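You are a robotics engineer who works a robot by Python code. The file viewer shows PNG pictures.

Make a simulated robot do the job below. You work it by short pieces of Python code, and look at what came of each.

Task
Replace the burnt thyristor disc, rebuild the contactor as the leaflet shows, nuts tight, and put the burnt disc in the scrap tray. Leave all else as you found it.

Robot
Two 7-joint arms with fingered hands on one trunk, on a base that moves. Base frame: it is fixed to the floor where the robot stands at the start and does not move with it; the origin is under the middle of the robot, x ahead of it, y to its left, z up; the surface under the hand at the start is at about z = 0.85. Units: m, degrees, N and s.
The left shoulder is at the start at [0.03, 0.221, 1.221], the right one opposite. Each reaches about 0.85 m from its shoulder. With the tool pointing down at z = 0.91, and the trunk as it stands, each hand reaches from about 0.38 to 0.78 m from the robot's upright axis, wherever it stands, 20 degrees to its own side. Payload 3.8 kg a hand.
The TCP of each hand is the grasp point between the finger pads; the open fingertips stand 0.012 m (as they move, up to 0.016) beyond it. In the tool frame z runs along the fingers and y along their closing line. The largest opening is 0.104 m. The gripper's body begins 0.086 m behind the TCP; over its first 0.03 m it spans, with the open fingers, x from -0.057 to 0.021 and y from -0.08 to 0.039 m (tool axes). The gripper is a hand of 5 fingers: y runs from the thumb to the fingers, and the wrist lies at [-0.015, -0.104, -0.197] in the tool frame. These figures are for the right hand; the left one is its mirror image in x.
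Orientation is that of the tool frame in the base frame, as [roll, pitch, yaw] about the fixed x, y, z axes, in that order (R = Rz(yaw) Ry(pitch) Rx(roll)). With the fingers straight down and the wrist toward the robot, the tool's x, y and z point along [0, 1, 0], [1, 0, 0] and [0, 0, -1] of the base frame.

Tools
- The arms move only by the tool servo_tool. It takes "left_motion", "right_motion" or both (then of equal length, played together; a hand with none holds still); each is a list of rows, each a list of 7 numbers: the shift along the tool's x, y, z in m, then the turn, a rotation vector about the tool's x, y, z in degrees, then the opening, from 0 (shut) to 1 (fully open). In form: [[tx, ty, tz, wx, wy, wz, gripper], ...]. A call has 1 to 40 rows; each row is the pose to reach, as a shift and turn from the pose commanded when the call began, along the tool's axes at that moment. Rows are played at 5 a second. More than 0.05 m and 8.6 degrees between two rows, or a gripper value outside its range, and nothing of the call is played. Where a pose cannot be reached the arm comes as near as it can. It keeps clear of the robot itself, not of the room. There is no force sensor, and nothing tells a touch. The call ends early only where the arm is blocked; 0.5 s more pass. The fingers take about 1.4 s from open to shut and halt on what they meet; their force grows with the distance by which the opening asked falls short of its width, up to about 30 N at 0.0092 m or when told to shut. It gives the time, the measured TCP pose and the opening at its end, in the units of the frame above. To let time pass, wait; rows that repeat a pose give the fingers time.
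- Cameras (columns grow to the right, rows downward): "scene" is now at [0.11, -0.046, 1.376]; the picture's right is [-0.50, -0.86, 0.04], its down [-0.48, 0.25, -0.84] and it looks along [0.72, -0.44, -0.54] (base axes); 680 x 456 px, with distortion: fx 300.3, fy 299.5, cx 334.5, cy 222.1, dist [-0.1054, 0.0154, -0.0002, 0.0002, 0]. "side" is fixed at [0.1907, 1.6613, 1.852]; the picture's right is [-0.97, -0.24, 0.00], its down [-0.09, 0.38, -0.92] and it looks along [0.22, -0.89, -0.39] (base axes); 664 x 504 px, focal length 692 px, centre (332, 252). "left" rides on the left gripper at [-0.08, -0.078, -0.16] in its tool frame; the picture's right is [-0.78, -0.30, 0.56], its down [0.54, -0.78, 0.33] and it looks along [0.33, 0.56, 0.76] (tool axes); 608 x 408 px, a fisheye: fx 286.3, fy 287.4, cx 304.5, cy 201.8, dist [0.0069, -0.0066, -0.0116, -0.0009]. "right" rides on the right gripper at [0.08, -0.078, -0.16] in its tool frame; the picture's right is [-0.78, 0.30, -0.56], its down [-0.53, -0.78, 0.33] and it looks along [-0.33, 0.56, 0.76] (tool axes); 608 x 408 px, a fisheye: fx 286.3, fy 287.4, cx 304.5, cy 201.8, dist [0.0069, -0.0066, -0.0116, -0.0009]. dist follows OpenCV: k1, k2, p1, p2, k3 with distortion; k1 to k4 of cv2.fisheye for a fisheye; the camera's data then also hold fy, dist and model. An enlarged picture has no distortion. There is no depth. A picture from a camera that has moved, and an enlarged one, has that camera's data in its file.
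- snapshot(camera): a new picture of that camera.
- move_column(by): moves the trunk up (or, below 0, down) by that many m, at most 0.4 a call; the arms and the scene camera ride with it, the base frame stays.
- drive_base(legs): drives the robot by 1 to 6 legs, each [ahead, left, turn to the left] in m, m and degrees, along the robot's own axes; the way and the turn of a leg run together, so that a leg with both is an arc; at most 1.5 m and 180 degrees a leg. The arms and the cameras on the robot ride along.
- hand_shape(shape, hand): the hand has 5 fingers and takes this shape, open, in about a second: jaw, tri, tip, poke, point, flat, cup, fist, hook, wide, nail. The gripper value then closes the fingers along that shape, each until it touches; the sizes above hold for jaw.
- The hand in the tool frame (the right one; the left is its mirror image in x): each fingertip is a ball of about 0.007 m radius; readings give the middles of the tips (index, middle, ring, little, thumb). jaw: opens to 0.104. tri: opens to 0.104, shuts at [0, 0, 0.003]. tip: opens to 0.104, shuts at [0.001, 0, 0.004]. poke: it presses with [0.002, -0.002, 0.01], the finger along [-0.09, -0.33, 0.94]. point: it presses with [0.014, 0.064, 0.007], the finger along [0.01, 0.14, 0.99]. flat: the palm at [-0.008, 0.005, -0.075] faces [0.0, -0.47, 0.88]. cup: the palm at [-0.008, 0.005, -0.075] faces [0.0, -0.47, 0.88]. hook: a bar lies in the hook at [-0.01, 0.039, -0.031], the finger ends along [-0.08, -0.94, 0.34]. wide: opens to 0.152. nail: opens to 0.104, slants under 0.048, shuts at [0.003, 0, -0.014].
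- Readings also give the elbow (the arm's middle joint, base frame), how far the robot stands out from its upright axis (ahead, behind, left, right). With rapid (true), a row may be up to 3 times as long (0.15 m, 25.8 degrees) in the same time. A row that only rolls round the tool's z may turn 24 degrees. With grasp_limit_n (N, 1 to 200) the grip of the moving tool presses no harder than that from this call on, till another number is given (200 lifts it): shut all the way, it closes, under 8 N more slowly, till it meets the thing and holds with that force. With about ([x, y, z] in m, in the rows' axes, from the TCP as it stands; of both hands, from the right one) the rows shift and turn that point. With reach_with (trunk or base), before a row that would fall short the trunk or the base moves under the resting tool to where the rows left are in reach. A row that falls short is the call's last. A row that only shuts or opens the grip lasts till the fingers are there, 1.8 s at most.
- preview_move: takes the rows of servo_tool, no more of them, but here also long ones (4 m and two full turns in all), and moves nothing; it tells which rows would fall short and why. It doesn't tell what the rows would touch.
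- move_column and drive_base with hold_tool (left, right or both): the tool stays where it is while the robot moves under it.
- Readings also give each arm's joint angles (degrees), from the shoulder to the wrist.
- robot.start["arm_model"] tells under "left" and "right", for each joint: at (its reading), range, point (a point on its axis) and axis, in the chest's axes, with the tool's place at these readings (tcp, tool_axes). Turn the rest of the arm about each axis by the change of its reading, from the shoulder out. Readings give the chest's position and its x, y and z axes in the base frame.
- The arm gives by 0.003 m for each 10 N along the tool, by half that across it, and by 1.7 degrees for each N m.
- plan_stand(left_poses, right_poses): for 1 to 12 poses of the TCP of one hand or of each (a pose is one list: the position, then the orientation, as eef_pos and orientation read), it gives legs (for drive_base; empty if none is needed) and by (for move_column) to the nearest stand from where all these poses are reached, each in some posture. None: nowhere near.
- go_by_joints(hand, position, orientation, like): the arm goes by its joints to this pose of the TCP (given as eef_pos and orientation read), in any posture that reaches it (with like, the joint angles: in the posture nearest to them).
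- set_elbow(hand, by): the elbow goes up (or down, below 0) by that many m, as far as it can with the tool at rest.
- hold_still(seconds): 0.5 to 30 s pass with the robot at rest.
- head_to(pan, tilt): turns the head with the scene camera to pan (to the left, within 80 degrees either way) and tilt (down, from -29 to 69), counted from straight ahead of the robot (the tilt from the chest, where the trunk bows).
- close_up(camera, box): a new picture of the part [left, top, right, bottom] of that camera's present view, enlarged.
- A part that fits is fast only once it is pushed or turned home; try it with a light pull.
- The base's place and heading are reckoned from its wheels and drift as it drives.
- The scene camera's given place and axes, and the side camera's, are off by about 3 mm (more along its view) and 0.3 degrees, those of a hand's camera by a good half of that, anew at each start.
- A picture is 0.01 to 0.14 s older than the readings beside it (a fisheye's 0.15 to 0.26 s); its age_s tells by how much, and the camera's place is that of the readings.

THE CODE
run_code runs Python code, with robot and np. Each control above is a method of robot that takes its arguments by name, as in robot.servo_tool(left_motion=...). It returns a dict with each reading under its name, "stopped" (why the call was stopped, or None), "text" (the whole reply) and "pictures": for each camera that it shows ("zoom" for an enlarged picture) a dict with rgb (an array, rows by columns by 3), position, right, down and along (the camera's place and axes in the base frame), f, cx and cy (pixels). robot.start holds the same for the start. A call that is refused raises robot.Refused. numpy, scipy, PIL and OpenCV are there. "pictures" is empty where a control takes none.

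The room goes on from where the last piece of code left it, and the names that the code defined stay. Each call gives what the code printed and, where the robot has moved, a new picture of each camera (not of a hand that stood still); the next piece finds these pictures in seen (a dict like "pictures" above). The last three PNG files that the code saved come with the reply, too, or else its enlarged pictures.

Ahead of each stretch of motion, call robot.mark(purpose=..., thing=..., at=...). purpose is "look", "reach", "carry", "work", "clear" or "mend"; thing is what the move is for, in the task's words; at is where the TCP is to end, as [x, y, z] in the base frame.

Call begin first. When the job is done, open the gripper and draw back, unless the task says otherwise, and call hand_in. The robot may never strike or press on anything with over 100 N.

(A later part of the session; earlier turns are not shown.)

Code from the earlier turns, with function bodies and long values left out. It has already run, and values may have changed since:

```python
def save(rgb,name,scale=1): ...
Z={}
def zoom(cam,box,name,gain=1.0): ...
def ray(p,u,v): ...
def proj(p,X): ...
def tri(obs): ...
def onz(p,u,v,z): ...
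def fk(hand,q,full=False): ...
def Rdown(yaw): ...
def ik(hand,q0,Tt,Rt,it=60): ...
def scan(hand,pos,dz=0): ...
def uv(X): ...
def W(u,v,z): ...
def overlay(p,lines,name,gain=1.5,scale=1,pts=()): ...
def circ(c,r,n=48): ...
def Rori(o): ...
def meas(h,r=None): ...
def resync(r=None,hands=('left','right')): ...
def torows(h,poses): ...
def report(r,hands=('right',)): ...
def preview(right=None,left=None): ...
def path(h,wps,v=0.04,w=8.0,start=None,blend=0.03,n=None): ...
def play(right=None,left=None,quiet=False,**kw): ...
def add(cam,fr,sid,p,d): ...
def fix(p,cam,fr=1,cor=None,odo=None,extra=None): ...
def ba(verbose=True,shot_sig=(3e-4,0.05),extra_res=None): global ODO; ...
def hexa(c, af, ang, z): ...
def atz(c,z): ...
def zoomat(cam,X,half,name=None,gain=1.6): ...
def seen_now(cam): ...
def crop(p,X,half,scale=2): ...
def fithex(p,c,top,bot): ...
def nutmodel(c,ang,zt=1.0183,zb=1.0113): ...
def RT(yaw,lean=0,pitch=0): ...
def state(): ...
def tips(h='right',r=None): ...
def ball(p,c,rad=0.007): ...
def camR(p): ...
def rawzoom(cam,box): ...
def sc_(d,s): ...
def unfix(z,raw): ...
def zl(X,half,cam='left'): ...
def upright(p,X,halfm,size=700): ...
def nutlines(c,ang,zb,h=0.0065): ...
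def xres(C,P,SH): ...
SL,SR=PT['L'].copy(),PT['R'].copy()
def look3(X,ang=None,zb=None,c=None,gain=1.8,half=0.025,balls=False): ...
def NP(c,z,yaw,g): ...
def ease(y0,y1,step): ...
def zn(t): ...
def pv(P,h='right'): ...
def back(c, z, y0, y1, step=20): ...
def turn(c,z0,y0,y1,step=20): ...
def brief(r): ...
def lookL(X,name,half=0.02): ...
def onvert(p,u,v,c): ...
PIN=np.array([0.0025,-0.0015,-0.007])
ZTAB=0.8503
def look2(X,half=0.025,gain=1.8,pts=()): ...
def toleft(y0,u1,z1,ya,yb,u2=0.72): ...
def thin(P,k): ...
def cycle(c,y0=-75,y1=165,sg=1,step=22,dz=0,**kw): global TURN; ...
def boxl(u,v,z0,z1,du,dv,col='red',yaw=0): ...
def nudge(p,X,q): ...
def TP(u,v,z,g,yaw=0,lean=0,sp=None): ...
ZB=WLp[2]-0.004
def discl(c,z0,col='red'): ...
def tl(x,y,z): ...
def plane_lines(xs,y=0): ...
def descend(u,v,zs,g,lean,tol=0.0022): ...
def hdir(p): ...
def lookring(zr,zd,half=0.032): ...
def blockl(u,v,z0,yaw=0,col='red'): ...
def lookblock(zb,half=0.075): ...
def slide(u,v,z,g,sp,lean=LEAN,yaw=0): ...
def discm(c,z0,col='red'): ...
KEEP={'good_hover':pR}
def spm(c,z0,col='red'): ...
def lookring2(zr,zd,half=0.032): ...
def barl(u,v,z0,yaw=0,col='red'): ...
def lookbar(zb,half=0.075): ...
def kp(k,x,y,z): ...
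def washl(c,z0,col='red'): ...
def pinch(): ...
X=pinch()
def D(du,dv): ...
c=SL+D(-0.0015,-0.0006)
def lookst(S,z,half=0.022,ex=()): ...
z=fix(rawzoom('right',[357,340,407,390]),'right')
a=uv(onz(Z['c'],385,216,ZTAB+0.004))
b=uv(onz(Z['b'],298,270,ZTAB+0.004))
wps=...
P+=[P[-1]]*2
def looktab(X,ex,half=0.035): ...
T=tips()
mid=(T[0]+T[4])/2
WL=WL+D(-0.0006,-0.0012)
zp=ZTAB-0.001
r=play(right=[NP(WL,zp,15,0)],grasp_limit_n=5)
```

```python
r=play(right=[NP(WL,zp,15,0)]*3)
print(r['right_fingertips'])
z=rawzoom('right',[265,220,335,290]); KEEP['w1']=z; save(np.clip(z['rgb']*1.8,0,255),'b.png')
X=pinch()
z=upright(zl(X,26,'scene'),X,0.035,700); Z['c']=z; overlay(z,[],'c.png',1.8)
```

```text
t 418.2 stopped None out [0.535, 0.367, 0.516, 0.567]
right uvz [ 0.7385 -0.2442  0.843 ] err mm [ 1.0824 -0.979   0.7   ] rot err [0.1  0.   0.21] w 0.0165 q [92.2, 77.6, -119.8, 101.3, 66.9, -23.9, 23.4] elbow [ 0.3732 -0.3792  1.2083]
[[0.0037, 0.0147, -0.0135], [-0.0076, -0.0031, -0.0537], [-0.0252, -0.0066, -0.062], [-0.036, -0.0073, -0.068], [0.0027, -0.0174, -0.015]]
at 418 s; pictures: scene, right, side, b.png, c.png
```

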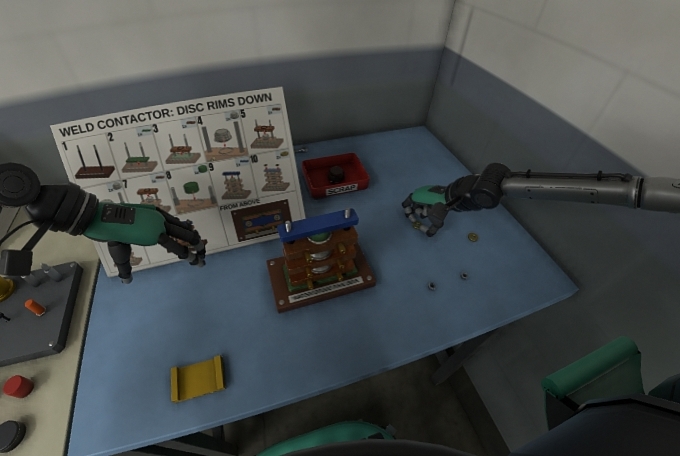

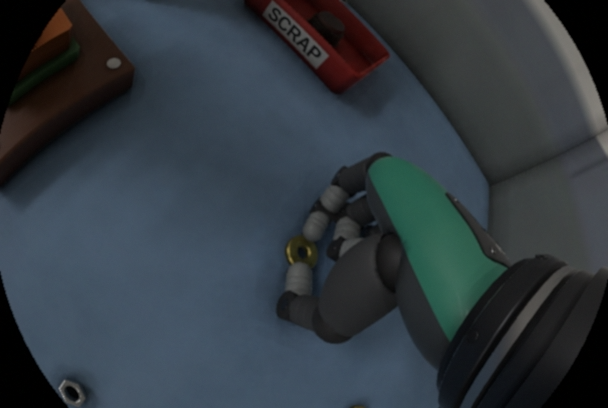

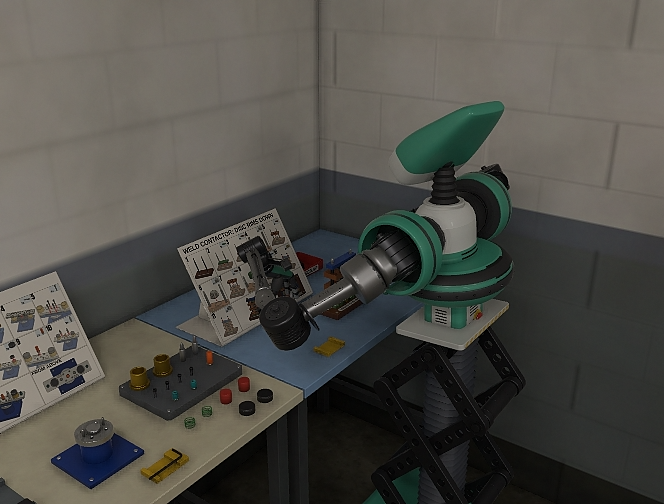

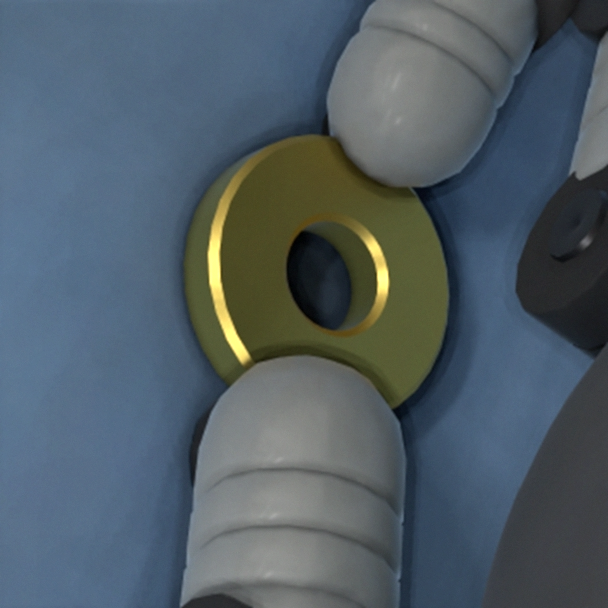

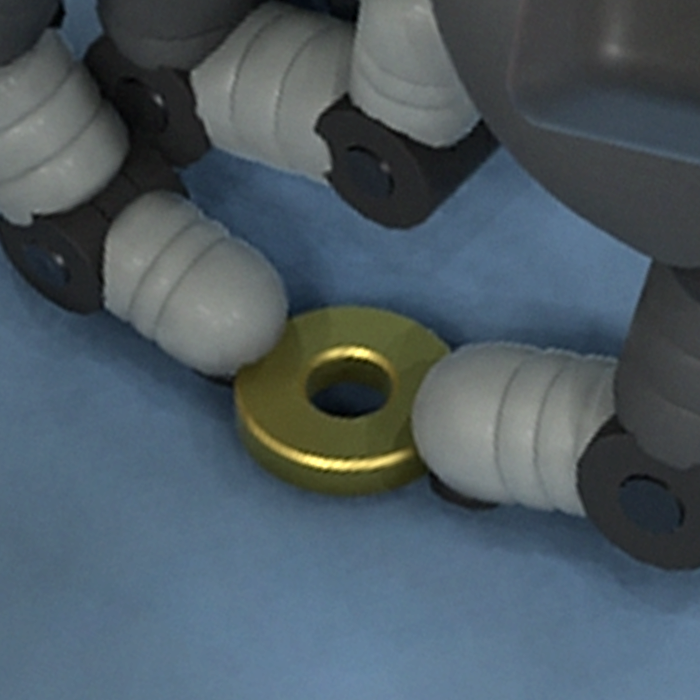

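```python
r=play(right=[NP(WL,zp+0.003,15,0),NP(WL,zp+0.010,15,0),NP(WL,zp+0.018,15,0),NP(WL,zp+0.024,15,0)])
print(r['right_fingertips'])
z=rawzoom('right',[265,220,335,290]); KEEP['w2']=z
save(np.clip(np.hstack([KEEP['w1']['rgb'],KEEP['w2']['rgb']])*1.8,0,255),'b.png')
X=pinch()
z=upright(zl(X,26,'scene'),X,0.035,700); Z['c']=z; overlay(z,[],'c.png',1.8)
```

```text
t 419.5 stopped None out [0.534, 0.367, 0.516, 0.569]
right uvz [ 0.738  -0.244   0.8659] err mm [ 0.5968 -0.8599 -0.4   ] rot err [0.1  0.   0.31] w 0.0162 q [94.3, 79.9, -118.1, 103.8, 69.6, -27.5, 20.5] elbow [ 0.3688 -0.384   1.2145]
[[0.0037, 0.0147, -0.0135], [-0.0079, -0.003, -0.0575], [-0.0249, -0.0059, -0.064], [-0.0371, -0.0061, -0.0694], [0.0025, -0.0169, -0.014]]
at 420 s; pictures: scene, right, side, b.png, c.png
```

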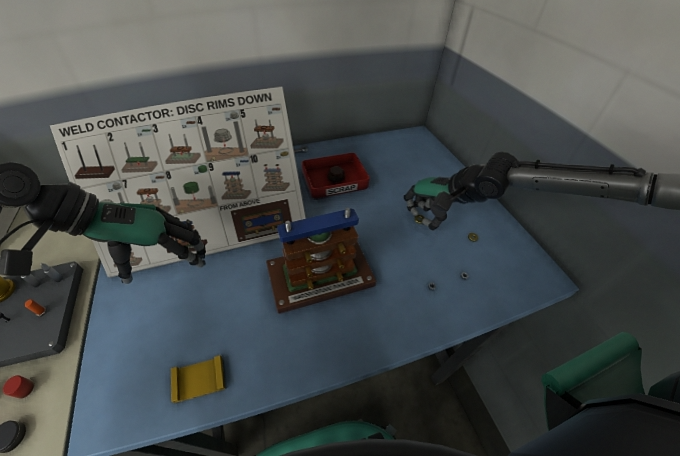

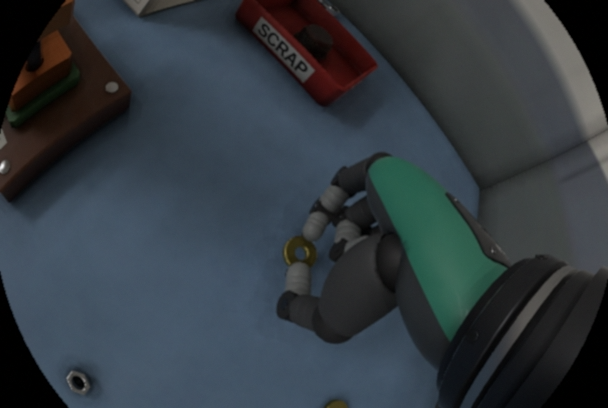

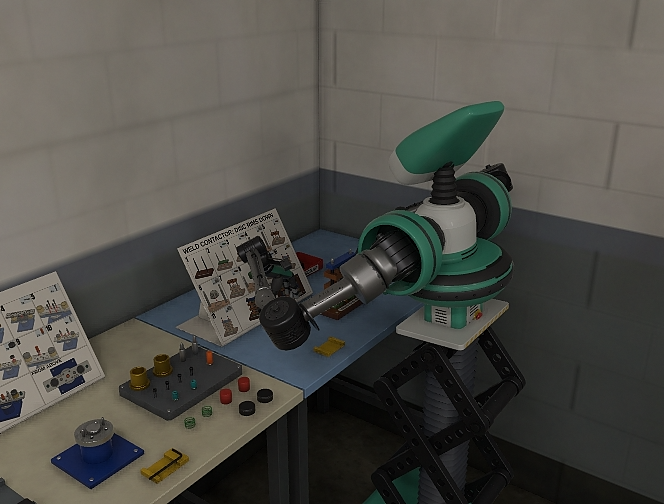

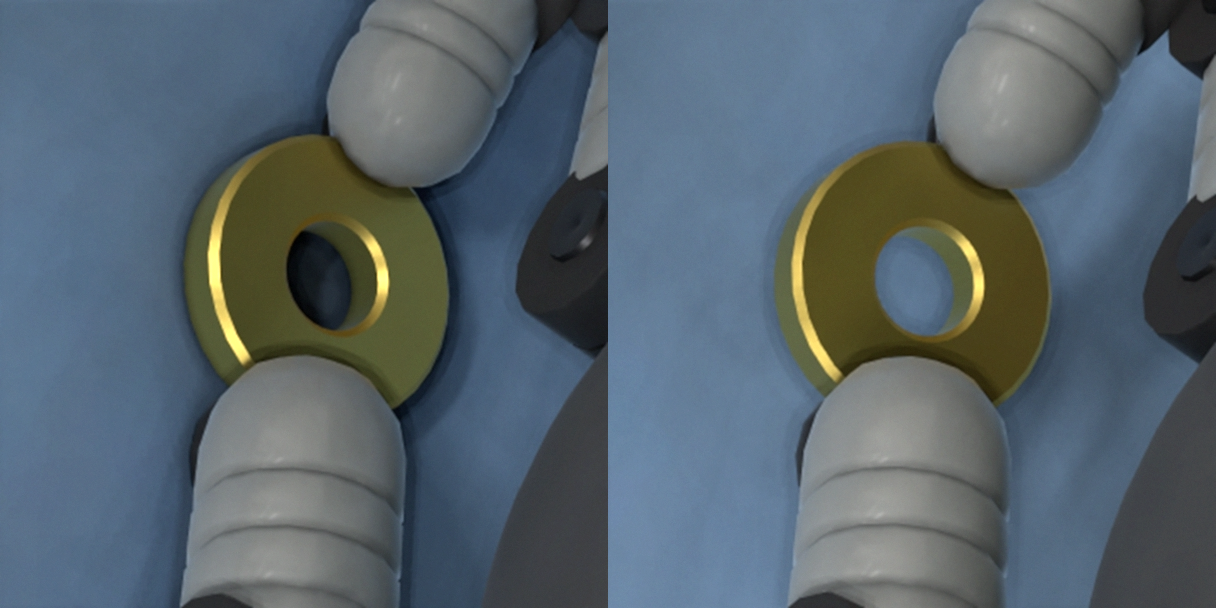

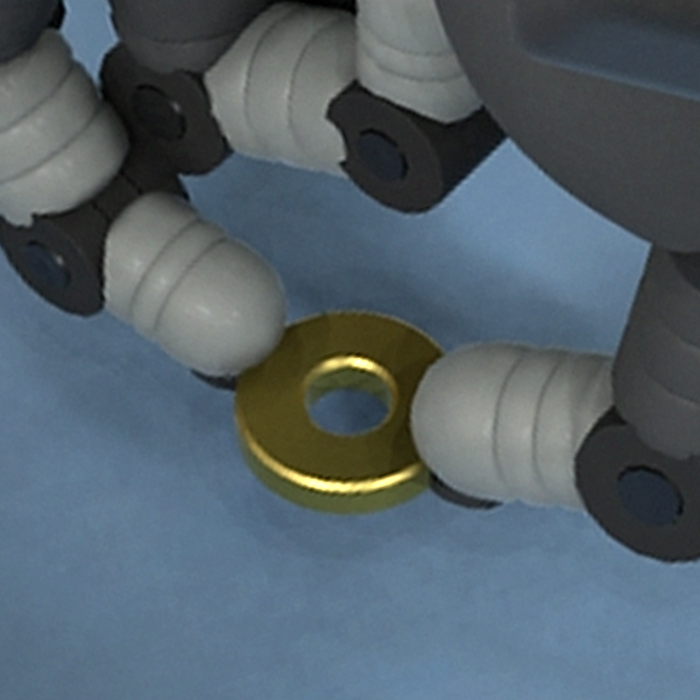

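```python
P=path('right',[NP(W(0.727,-0.19,0),0.885,15,0)+(0.008,)]); print(len(P))
r=play(right=P)
print(r['right_fingertips'])
z=rawzoom('right',[265,220,335,290]); KEEP['w3']=z
save(np.clip(np.hstack([KEEP['w2']['rgb'],KEEP['w3']['rgb']])*1.8,0,255),'b.png')
X=pinch()
z=upright(zl(X,26,'scene'),X,0.035,700); Z['c']=z; overlay(z,[],'c.png',1.8)
```

```text
8
t 421.5 stopped None out [0.525, 0.367, 0.516, 0.571]
right uvz [ 0.729  -0.192   0.8783] err mm [-0.1086  0.0219  0.3   ] rot err [0.1  0.   0.31] w 0.0162 q [93.0, 78.5, -115.3, 111.7, 57.0, -32.9, 35.9] elbow [ 0.374  -0.3836  1.2152]
[[0.0037, 0.0147, -0.0135], [-0.0079, -0.003, -0.0575], [-0.0249, -0.0059, -0.064], [-0.0371, -0.0061, -0.0694], [0.0025, -0.0169, -0.014]]
at 422 s; pictures: scene, right, side, b.png, c.png
```

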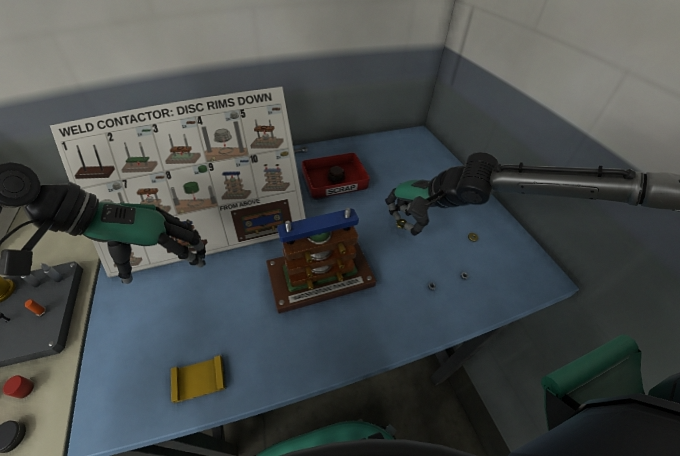

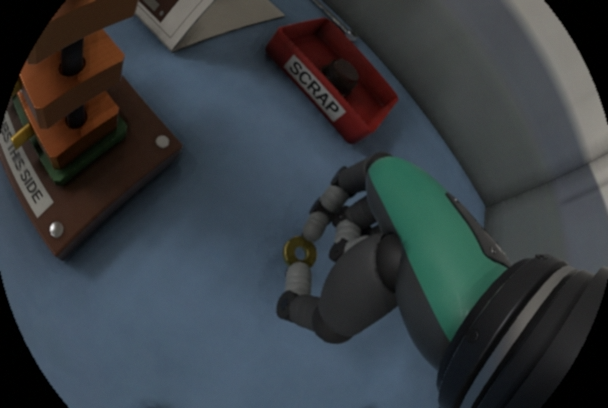

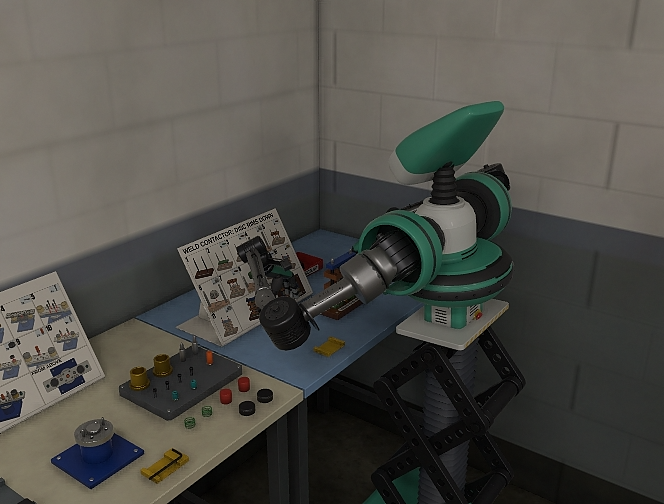

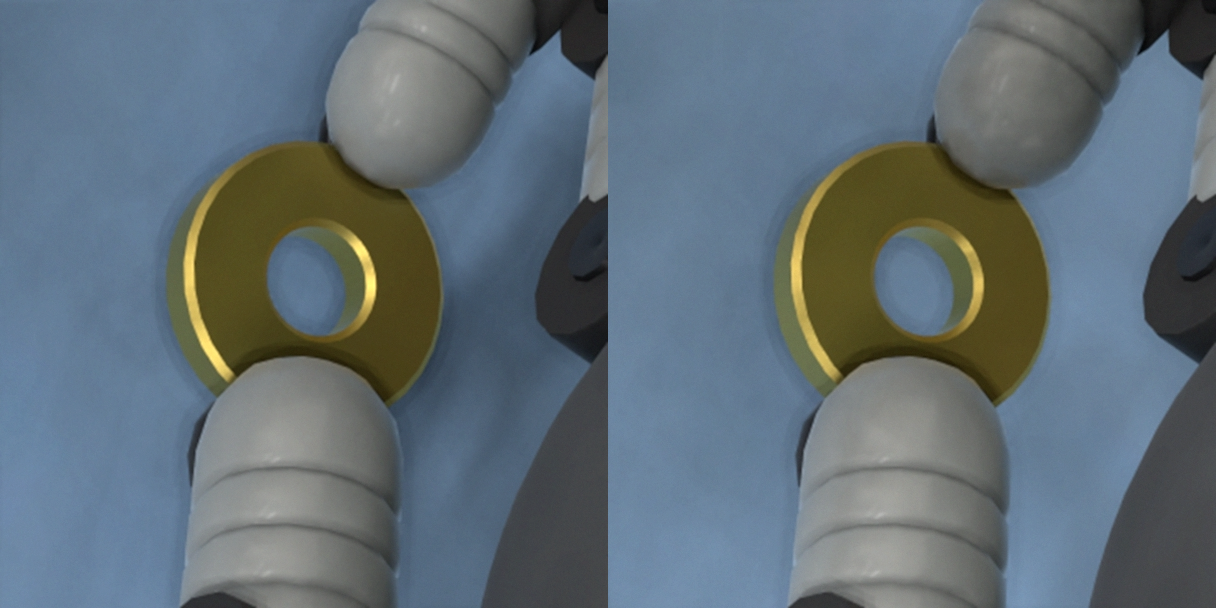

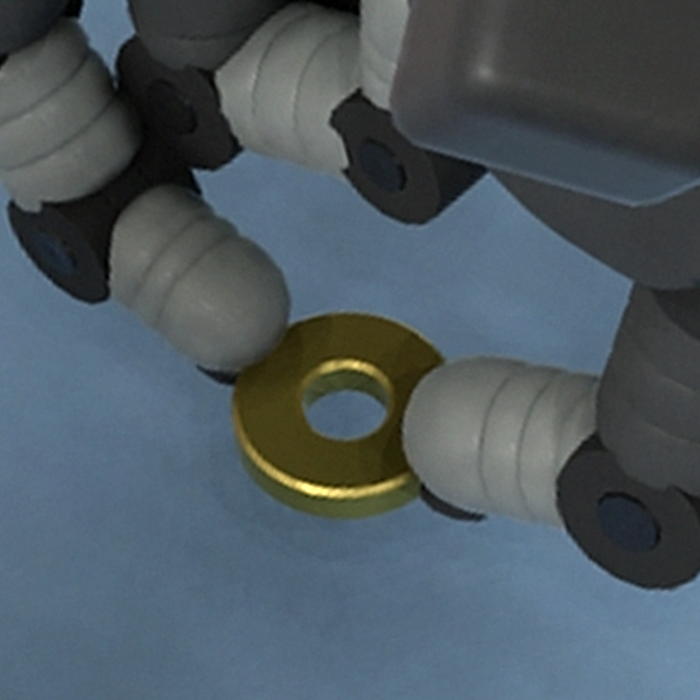

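```python
def NPL(c,z,yaw,g,lean=0,sp=None):
    R=RT(yaw,lean); p=(atz(c,z)-R@PIN,R,g); return p if sp is None else p+(sp,)
c=SR+D(-0.001,-0.001); ln=7
robot.mark(purpose='carry',thing='washer',at=[float(x) for x in NPL(c,1.011,15,0,ln)[0]])
wps=[NPL(W(0.725,-0.16,0),0.93,15,0,1,0.018),NPL(W(0.715,-0.11,0),1.02,15,0,4,0.022),NPL(W(0.70,-0.075,0),1.043,15,0,ln,0.018),NPL(c+D(0.002,-0.004),1.042,15,0,ln,0.014),NPL(c,1.032,15,0,ln,0.007)]
P=path('right',wps); P+=[P[-1]]*2; print(len(P),pv(P))
r=play(right=P)
print(r['right_fingertips'])
lookst(SR,1.028,ex=washl(SR,1.030))
```

```text
18 every row is in reach
t 425.2 stopped None out [0.501, 0.367, 0.516, 0.561]
right uvz [ 0.6778 -0.0414  1.0243] err mm [ 1.1113 -0.7391 -0.4475] rot err [ 0.09 -0.3   0.11] w 0.0162 q [108.2, 73.6, -106.8, 134.3, 65.4, -56.2, 56.0] elbow [ 0.3954 -0.3706  1.2474]
[[0.0037, 0.0147, -0.0135], [-0.0079, -0.003, -0.0575], [-0.0249, -0.0059, -0.064], [-0.0371, -0.0061, -0.0694], [0.0025, -0.0169, -0.014]]
at 425 s; pictures: scene, right, side, a.png, b.png, c.png
```

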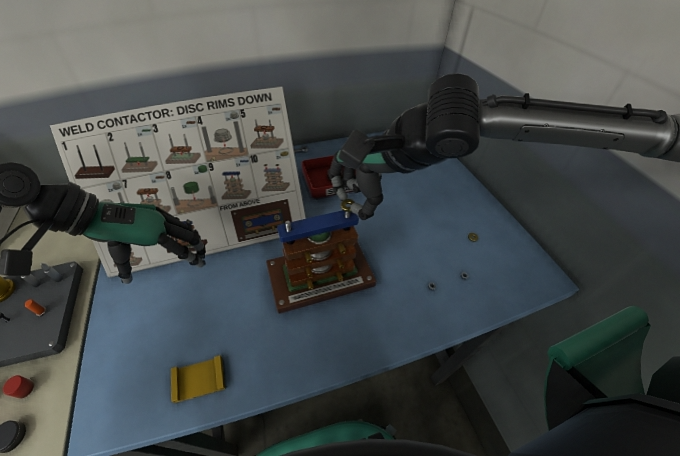

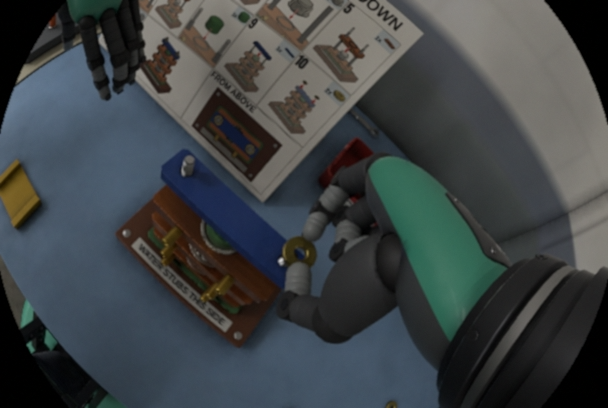

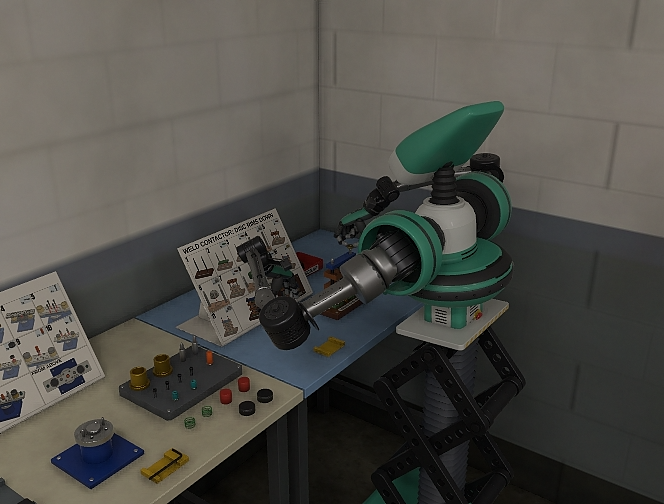

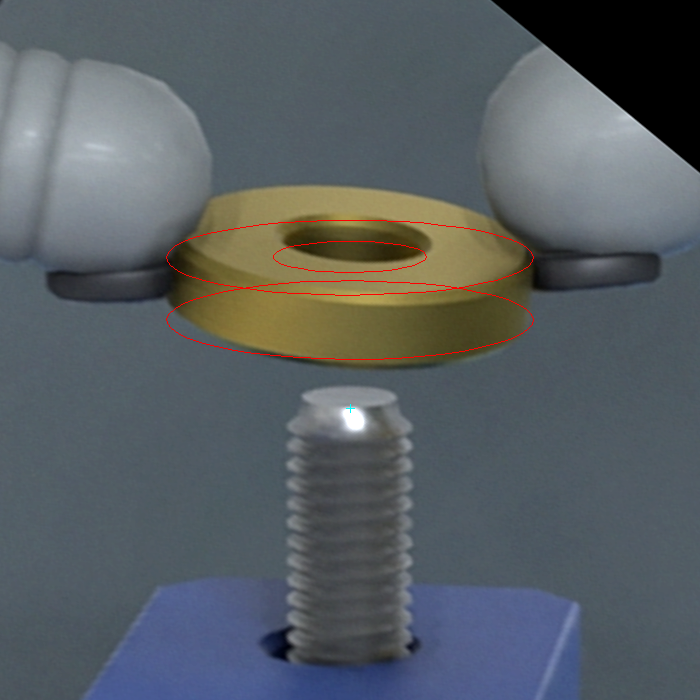

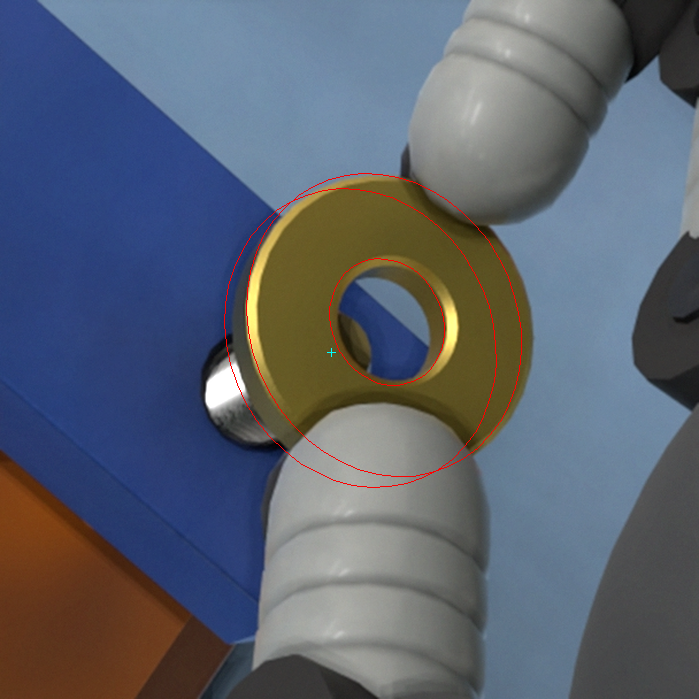

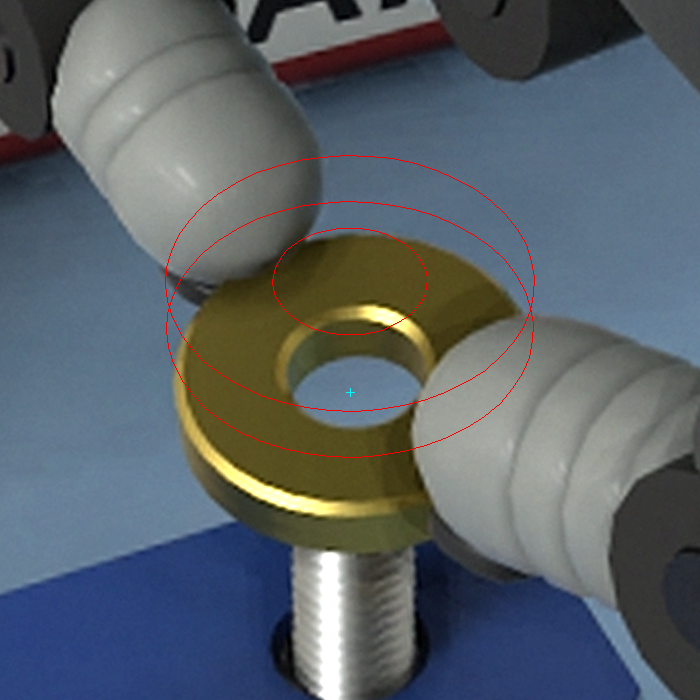

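```python
P=path('right',[NPL(c,1.027,15,0,10,0.003),NPL(c,1.021,15,0,10,0.003),NPL(c,1.0125,15,0,8,0.005)]); P+=[P[-1]]
r=play(right=P)
print(r['right_fingertips'])
lookst(SR,1.016,ex=washl(SR,ZB))
```

```text
t 427.2 stopped None out [0.501, 0.367, 0.516, 0.563]
right uvz [ 0.6779 -0.0407  1.0046] err mm [ 1.1848 -0.192  -0.6202] rot err [0.17 0.3  0.21] w 0.0159 q [105.2, 74.1, -107.9, 133.7, 62.7, -52.8, 56.7] elbow [ 0.3955 -0.3717  1.2417]
[[0.0037, 0.0147, -0.0135], [-0.0079, -0.003, -0.0575], [-0.0249, -0.0059, -0.064], [-0.0371, -0.0061, -0.0694], [0.0025, -0.0169, -0.014]]
at 427 s; pictures: scene, right, side, a.png, b.png, c.png
```

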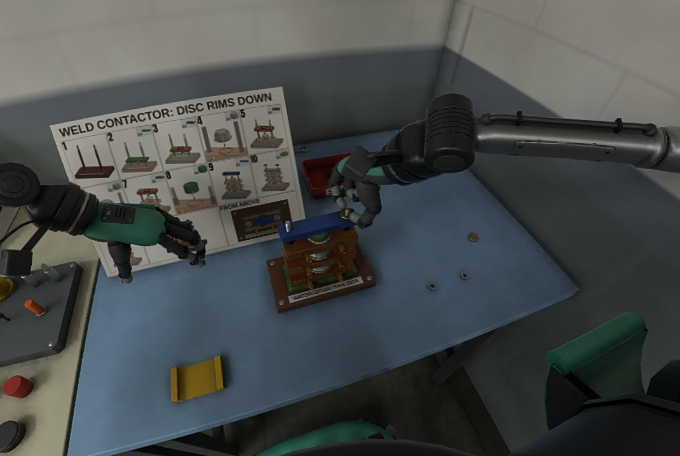

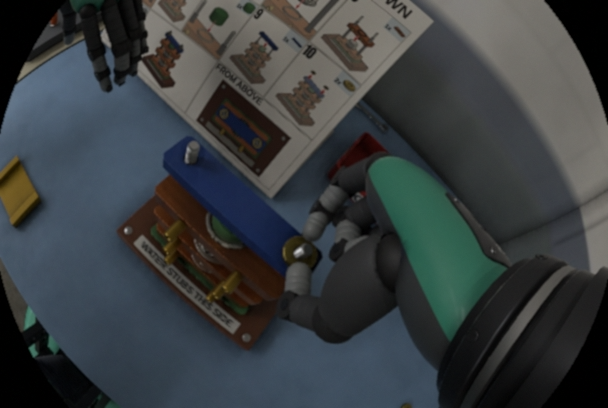

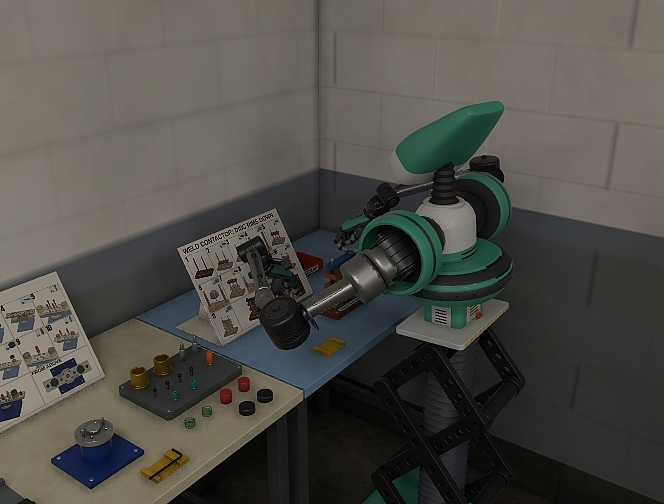

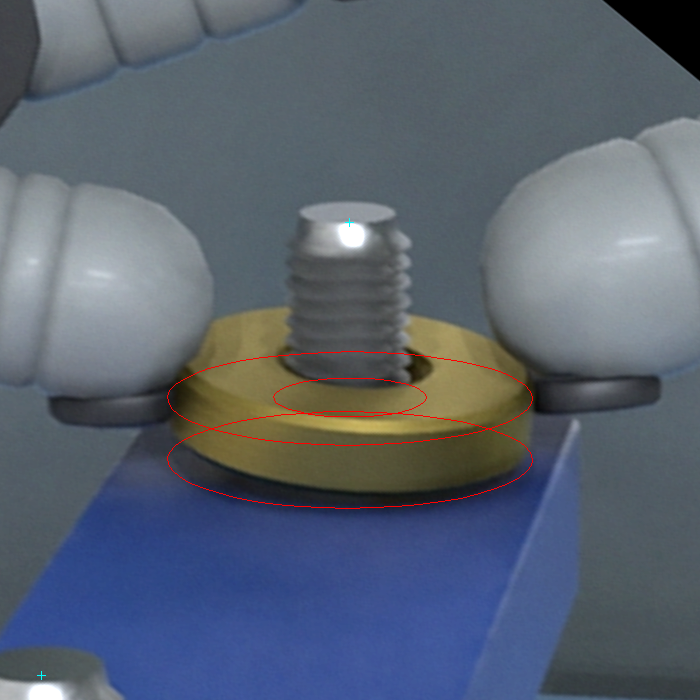

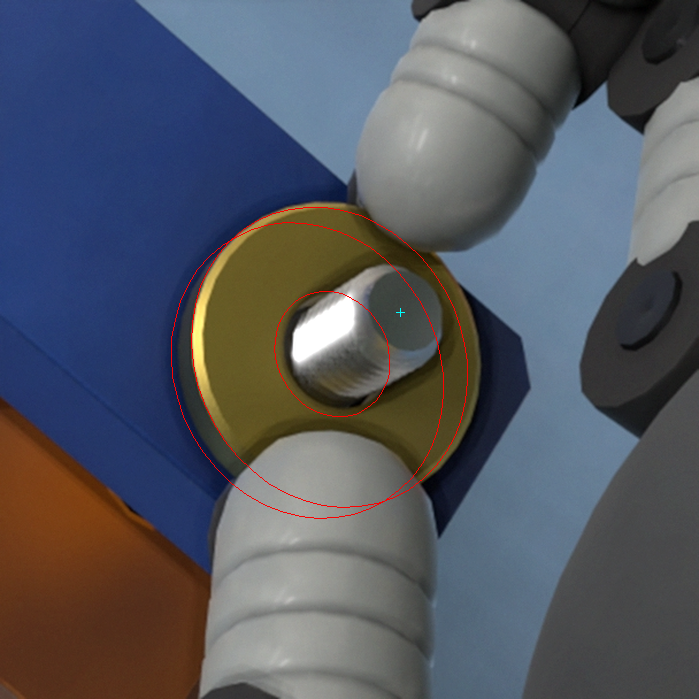

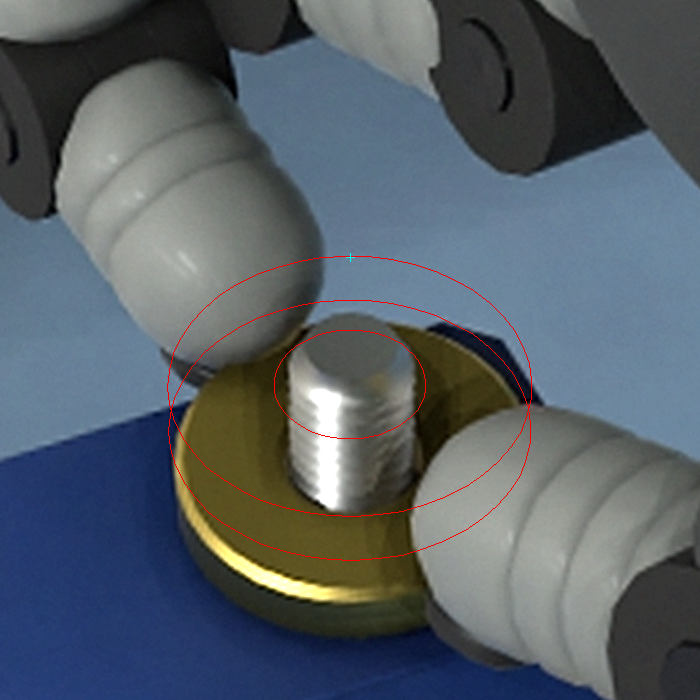

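```python
robot.mark(purpose='clear',thing='washer',at=[float(x) for x in NPL(c,1.04,15,0,4)[0]])
P=[NPL(c,1.0115,15,0,ln),NPL(c,1.0115,15,0.31,ln),NPL(c,1.0115,15,0.31,ln)]
P+=path('right',[NPL(c+D(0.002,-0.003),1.036,15,0.31,4,0.016)],start=P[-1])
r=play(right=P,quiet=True)
WR=W(0.6650,-0.3456,0)
robot.mark(purpose='reach',thing='washer',at=[float(x) for x in NP(WR,ZTAB,15,0)[0]])
wps=[NPL(W(0.71,-0.11,0),1.03,15,0.31,2),TP(0.70,-0.27,0.93,0.32,15),NP(WR,ZTAB+0.035,15,0.32)+(0.03,),NP(WR,ZTAB+0.010,15,0.32)+(0.014,)]
P=path('right',wps); P+=[P[-1]]*2; print(len(P),pv(P))
r=play(right=P)
print(r['right_fingertips'],uv(pinch()))
looktab(atz(WR,ZTAB+0.004),washl(pinch(),ZTAB))
X=atz(SR,1.014); zz=upright(zl(X,33),X,0.022,700); overlay(zz,washl(SR,ZB),'a.png',1.8,pts=[SR,SL])
```

```text
15 every row is in reach
t 432.6 stopped None out [0.501, 0.367, 0.516, 0.568]
right uvz [ 0.6683 -0.3492  0.853 ] err mm [ 1.1753 -1.58   -0.3   ] rot err [-0.1   0.3  -0.19] w 0.032 q [95.2, 96.2, -120.7, 101.0, 96.9, -25.3, -19.0] elbow [ 0.2803 -0.3921  1.2107]
[[0.0018, 0.0234, -0.0136], [-0.0069, -0.0029, -0.0478], [-0.0247, -0.0071, -0.0558], [-0.0371, -0.0084, -0.0617], [0.0018, -0.024, -0.0146]] [ 0.6662 -0.3472  0.86  ]
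at 433 s; pictures: scene, right, side, b.png, c.png, a.png
```

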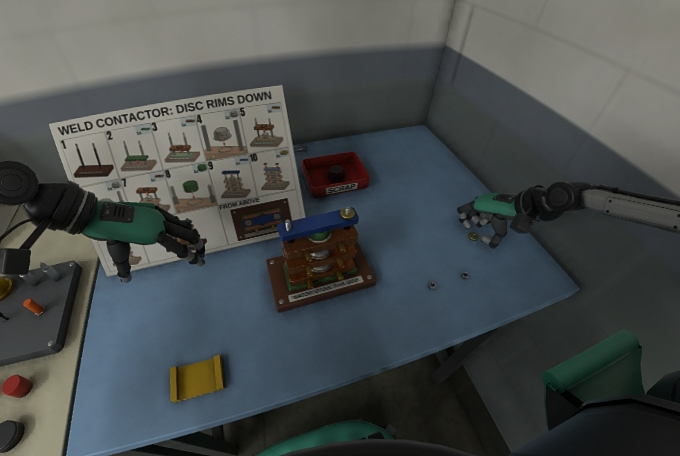

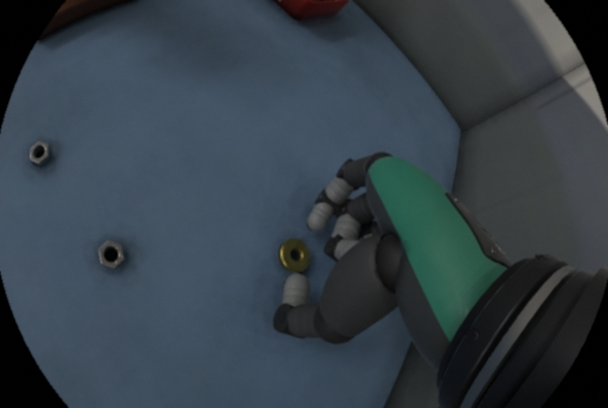

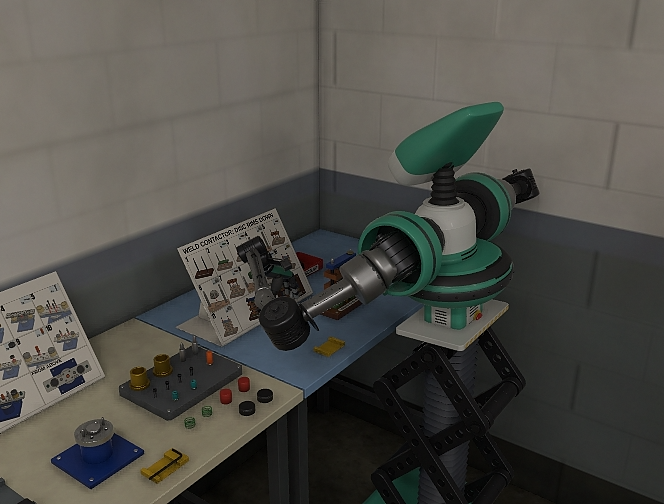

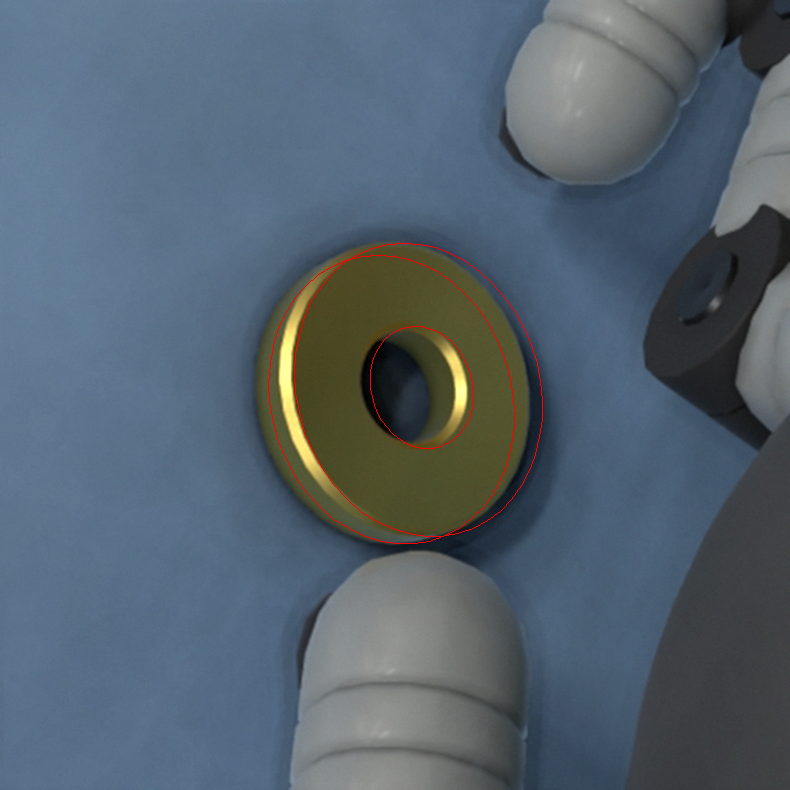

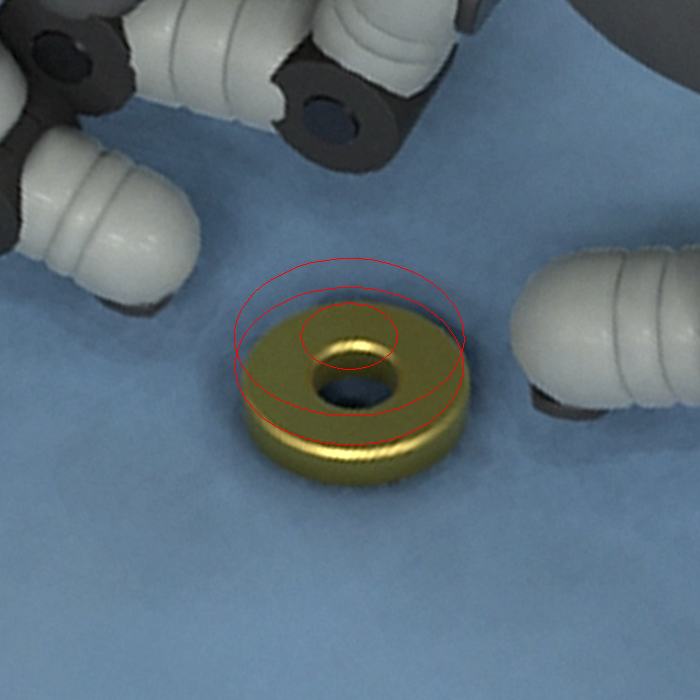

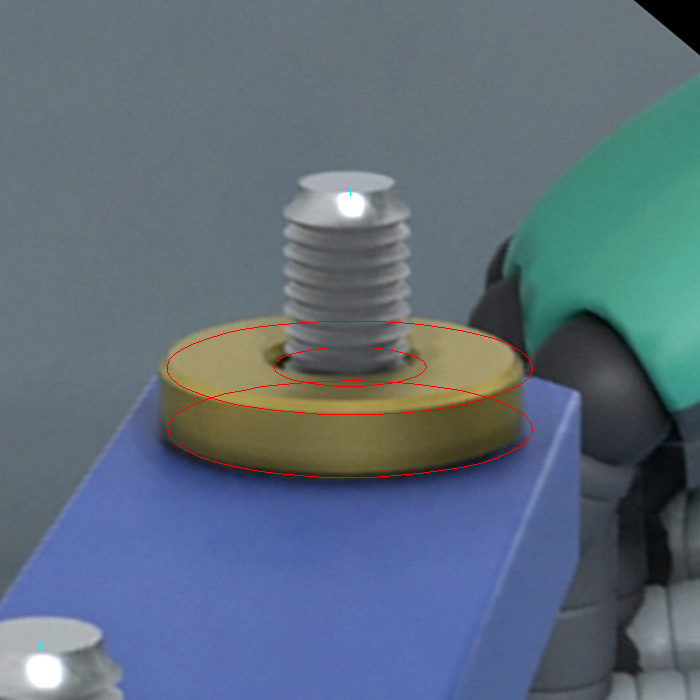

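```python
WR=WR+D(-0.0002,0.0013)
zp=ZTAB-0.001
r=play(right=[NP(WR,ZTAB+0.005,15,0.32),NP(WR,ZTAB+0.001,15,0.32),NP(WR,zp,15,0.32)])
print(r['right_fingertips'],uv(pinch()))
robot.mark(purpose='carry',thing='washer',at=[float(x) for x in NP(SL,1.0115,15,0)[0]])
r=play(right=[NP(WR,zp,15,0)]*4,grasp_limit_n=5)
print(r['right_fingertips'])
KEEP['w1b']=rawzoom('right',[265,220,335,290])
assert 0.012<r['right_gripper_width']<0.019
r=play(right=[NP(WR,zp+0.003,15,0),NP(WR,zp+0.010,15,0),NP(WR,zp+0.018,15,0),NP(WR+D(0.001,0.002),zp+0.024,15,0)])
print(r['right_fingertips'])
KEEP['w2b']=rawzoom('right',[265,220,335,290])
save(np.clip(np.hstack([KEEP['w1b']['rgb'],KEEP['w2b']['rgb']])*1.8,0,255),'b.png')
X=pinch()
z=upright(zl(X,26,'scene'),X,0.035,700); Z['c']=z; overlay(z,[],'c.png',1.8)
z=upright(zl(X,26),X,0.035,700); Z['a']=z; overlay(z,[],'a.png',1.8)
```

```text
t 433.4 stopped None out [0.501, 0.367, 0.517, 0.568]
right uvz [ 0.6692 -0.3473  0.8424] err mm [ 2.2981 -0.9647  0.1   ] rot err [-0.2   0.2  -0.09] w 0.0322 q [94.3, 95.1, -121.6, 100.2, 97.5, -23.1, -19.3] elbow [ 0.2878 -0.3936  1.2078]
[[0.0019, 0.0232, -0.0145], [-0.0069, -0.0029, -0.0478], [-0.0247, -0.0071, -0.0558], [-0.0371, -0.0084, -0.0617], [0.0018, -0.024, -0.0146]] [ 0.6671 -0.3453  0.8494]
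t 434.7 stopped None out [0.501, 0.367, 0.517, 0.568]
right uvz [ 0.668 -0.348  0.844] err mm [ 1.0887 -1.6977  1.7   ] rot err [-0.1   0.2  -0.09] w 0.0175 q [94.3, 95.1, -121.6, 100.2, 97.5, -23.2, -19.3] elbow [ 0.2878 -0.3936  1.2078]
[[0.0033, 0.0159, -0.014], [-0.0083, -0.0033, -0.0504], [-0.0251, -0.0068, -0.0581], [-0.0363, -0.0078, -0.0636], [0.0035, -0.0174, -0.015]]
t 435.9 stopped None out [0.501, 0.367, 0.516, 0.569]
right uvz [ 0.6694 -0.3449  0.8678] err mm [ 1.4865 -0.6016  1.5   ] rot err [-0.1   0.2  -0.09] w 0.0163 q [95.1, 97.5, -118.1, 102.9, 94.5, -27.7, -16.5] elbow [ 0.2767 -0.3917  1.2121]
[[0.0033, 0.0159, -0.014], [-0.0086, -0.003, -0.0568], [-0.0248, -0.006, -0.0635], [-0.0374, -0.0065, -0.0694], [0.0035, -0.0174, -0.015]]
at 436 s; pictures: scene, right, side, b.png, c.png, a.png
```

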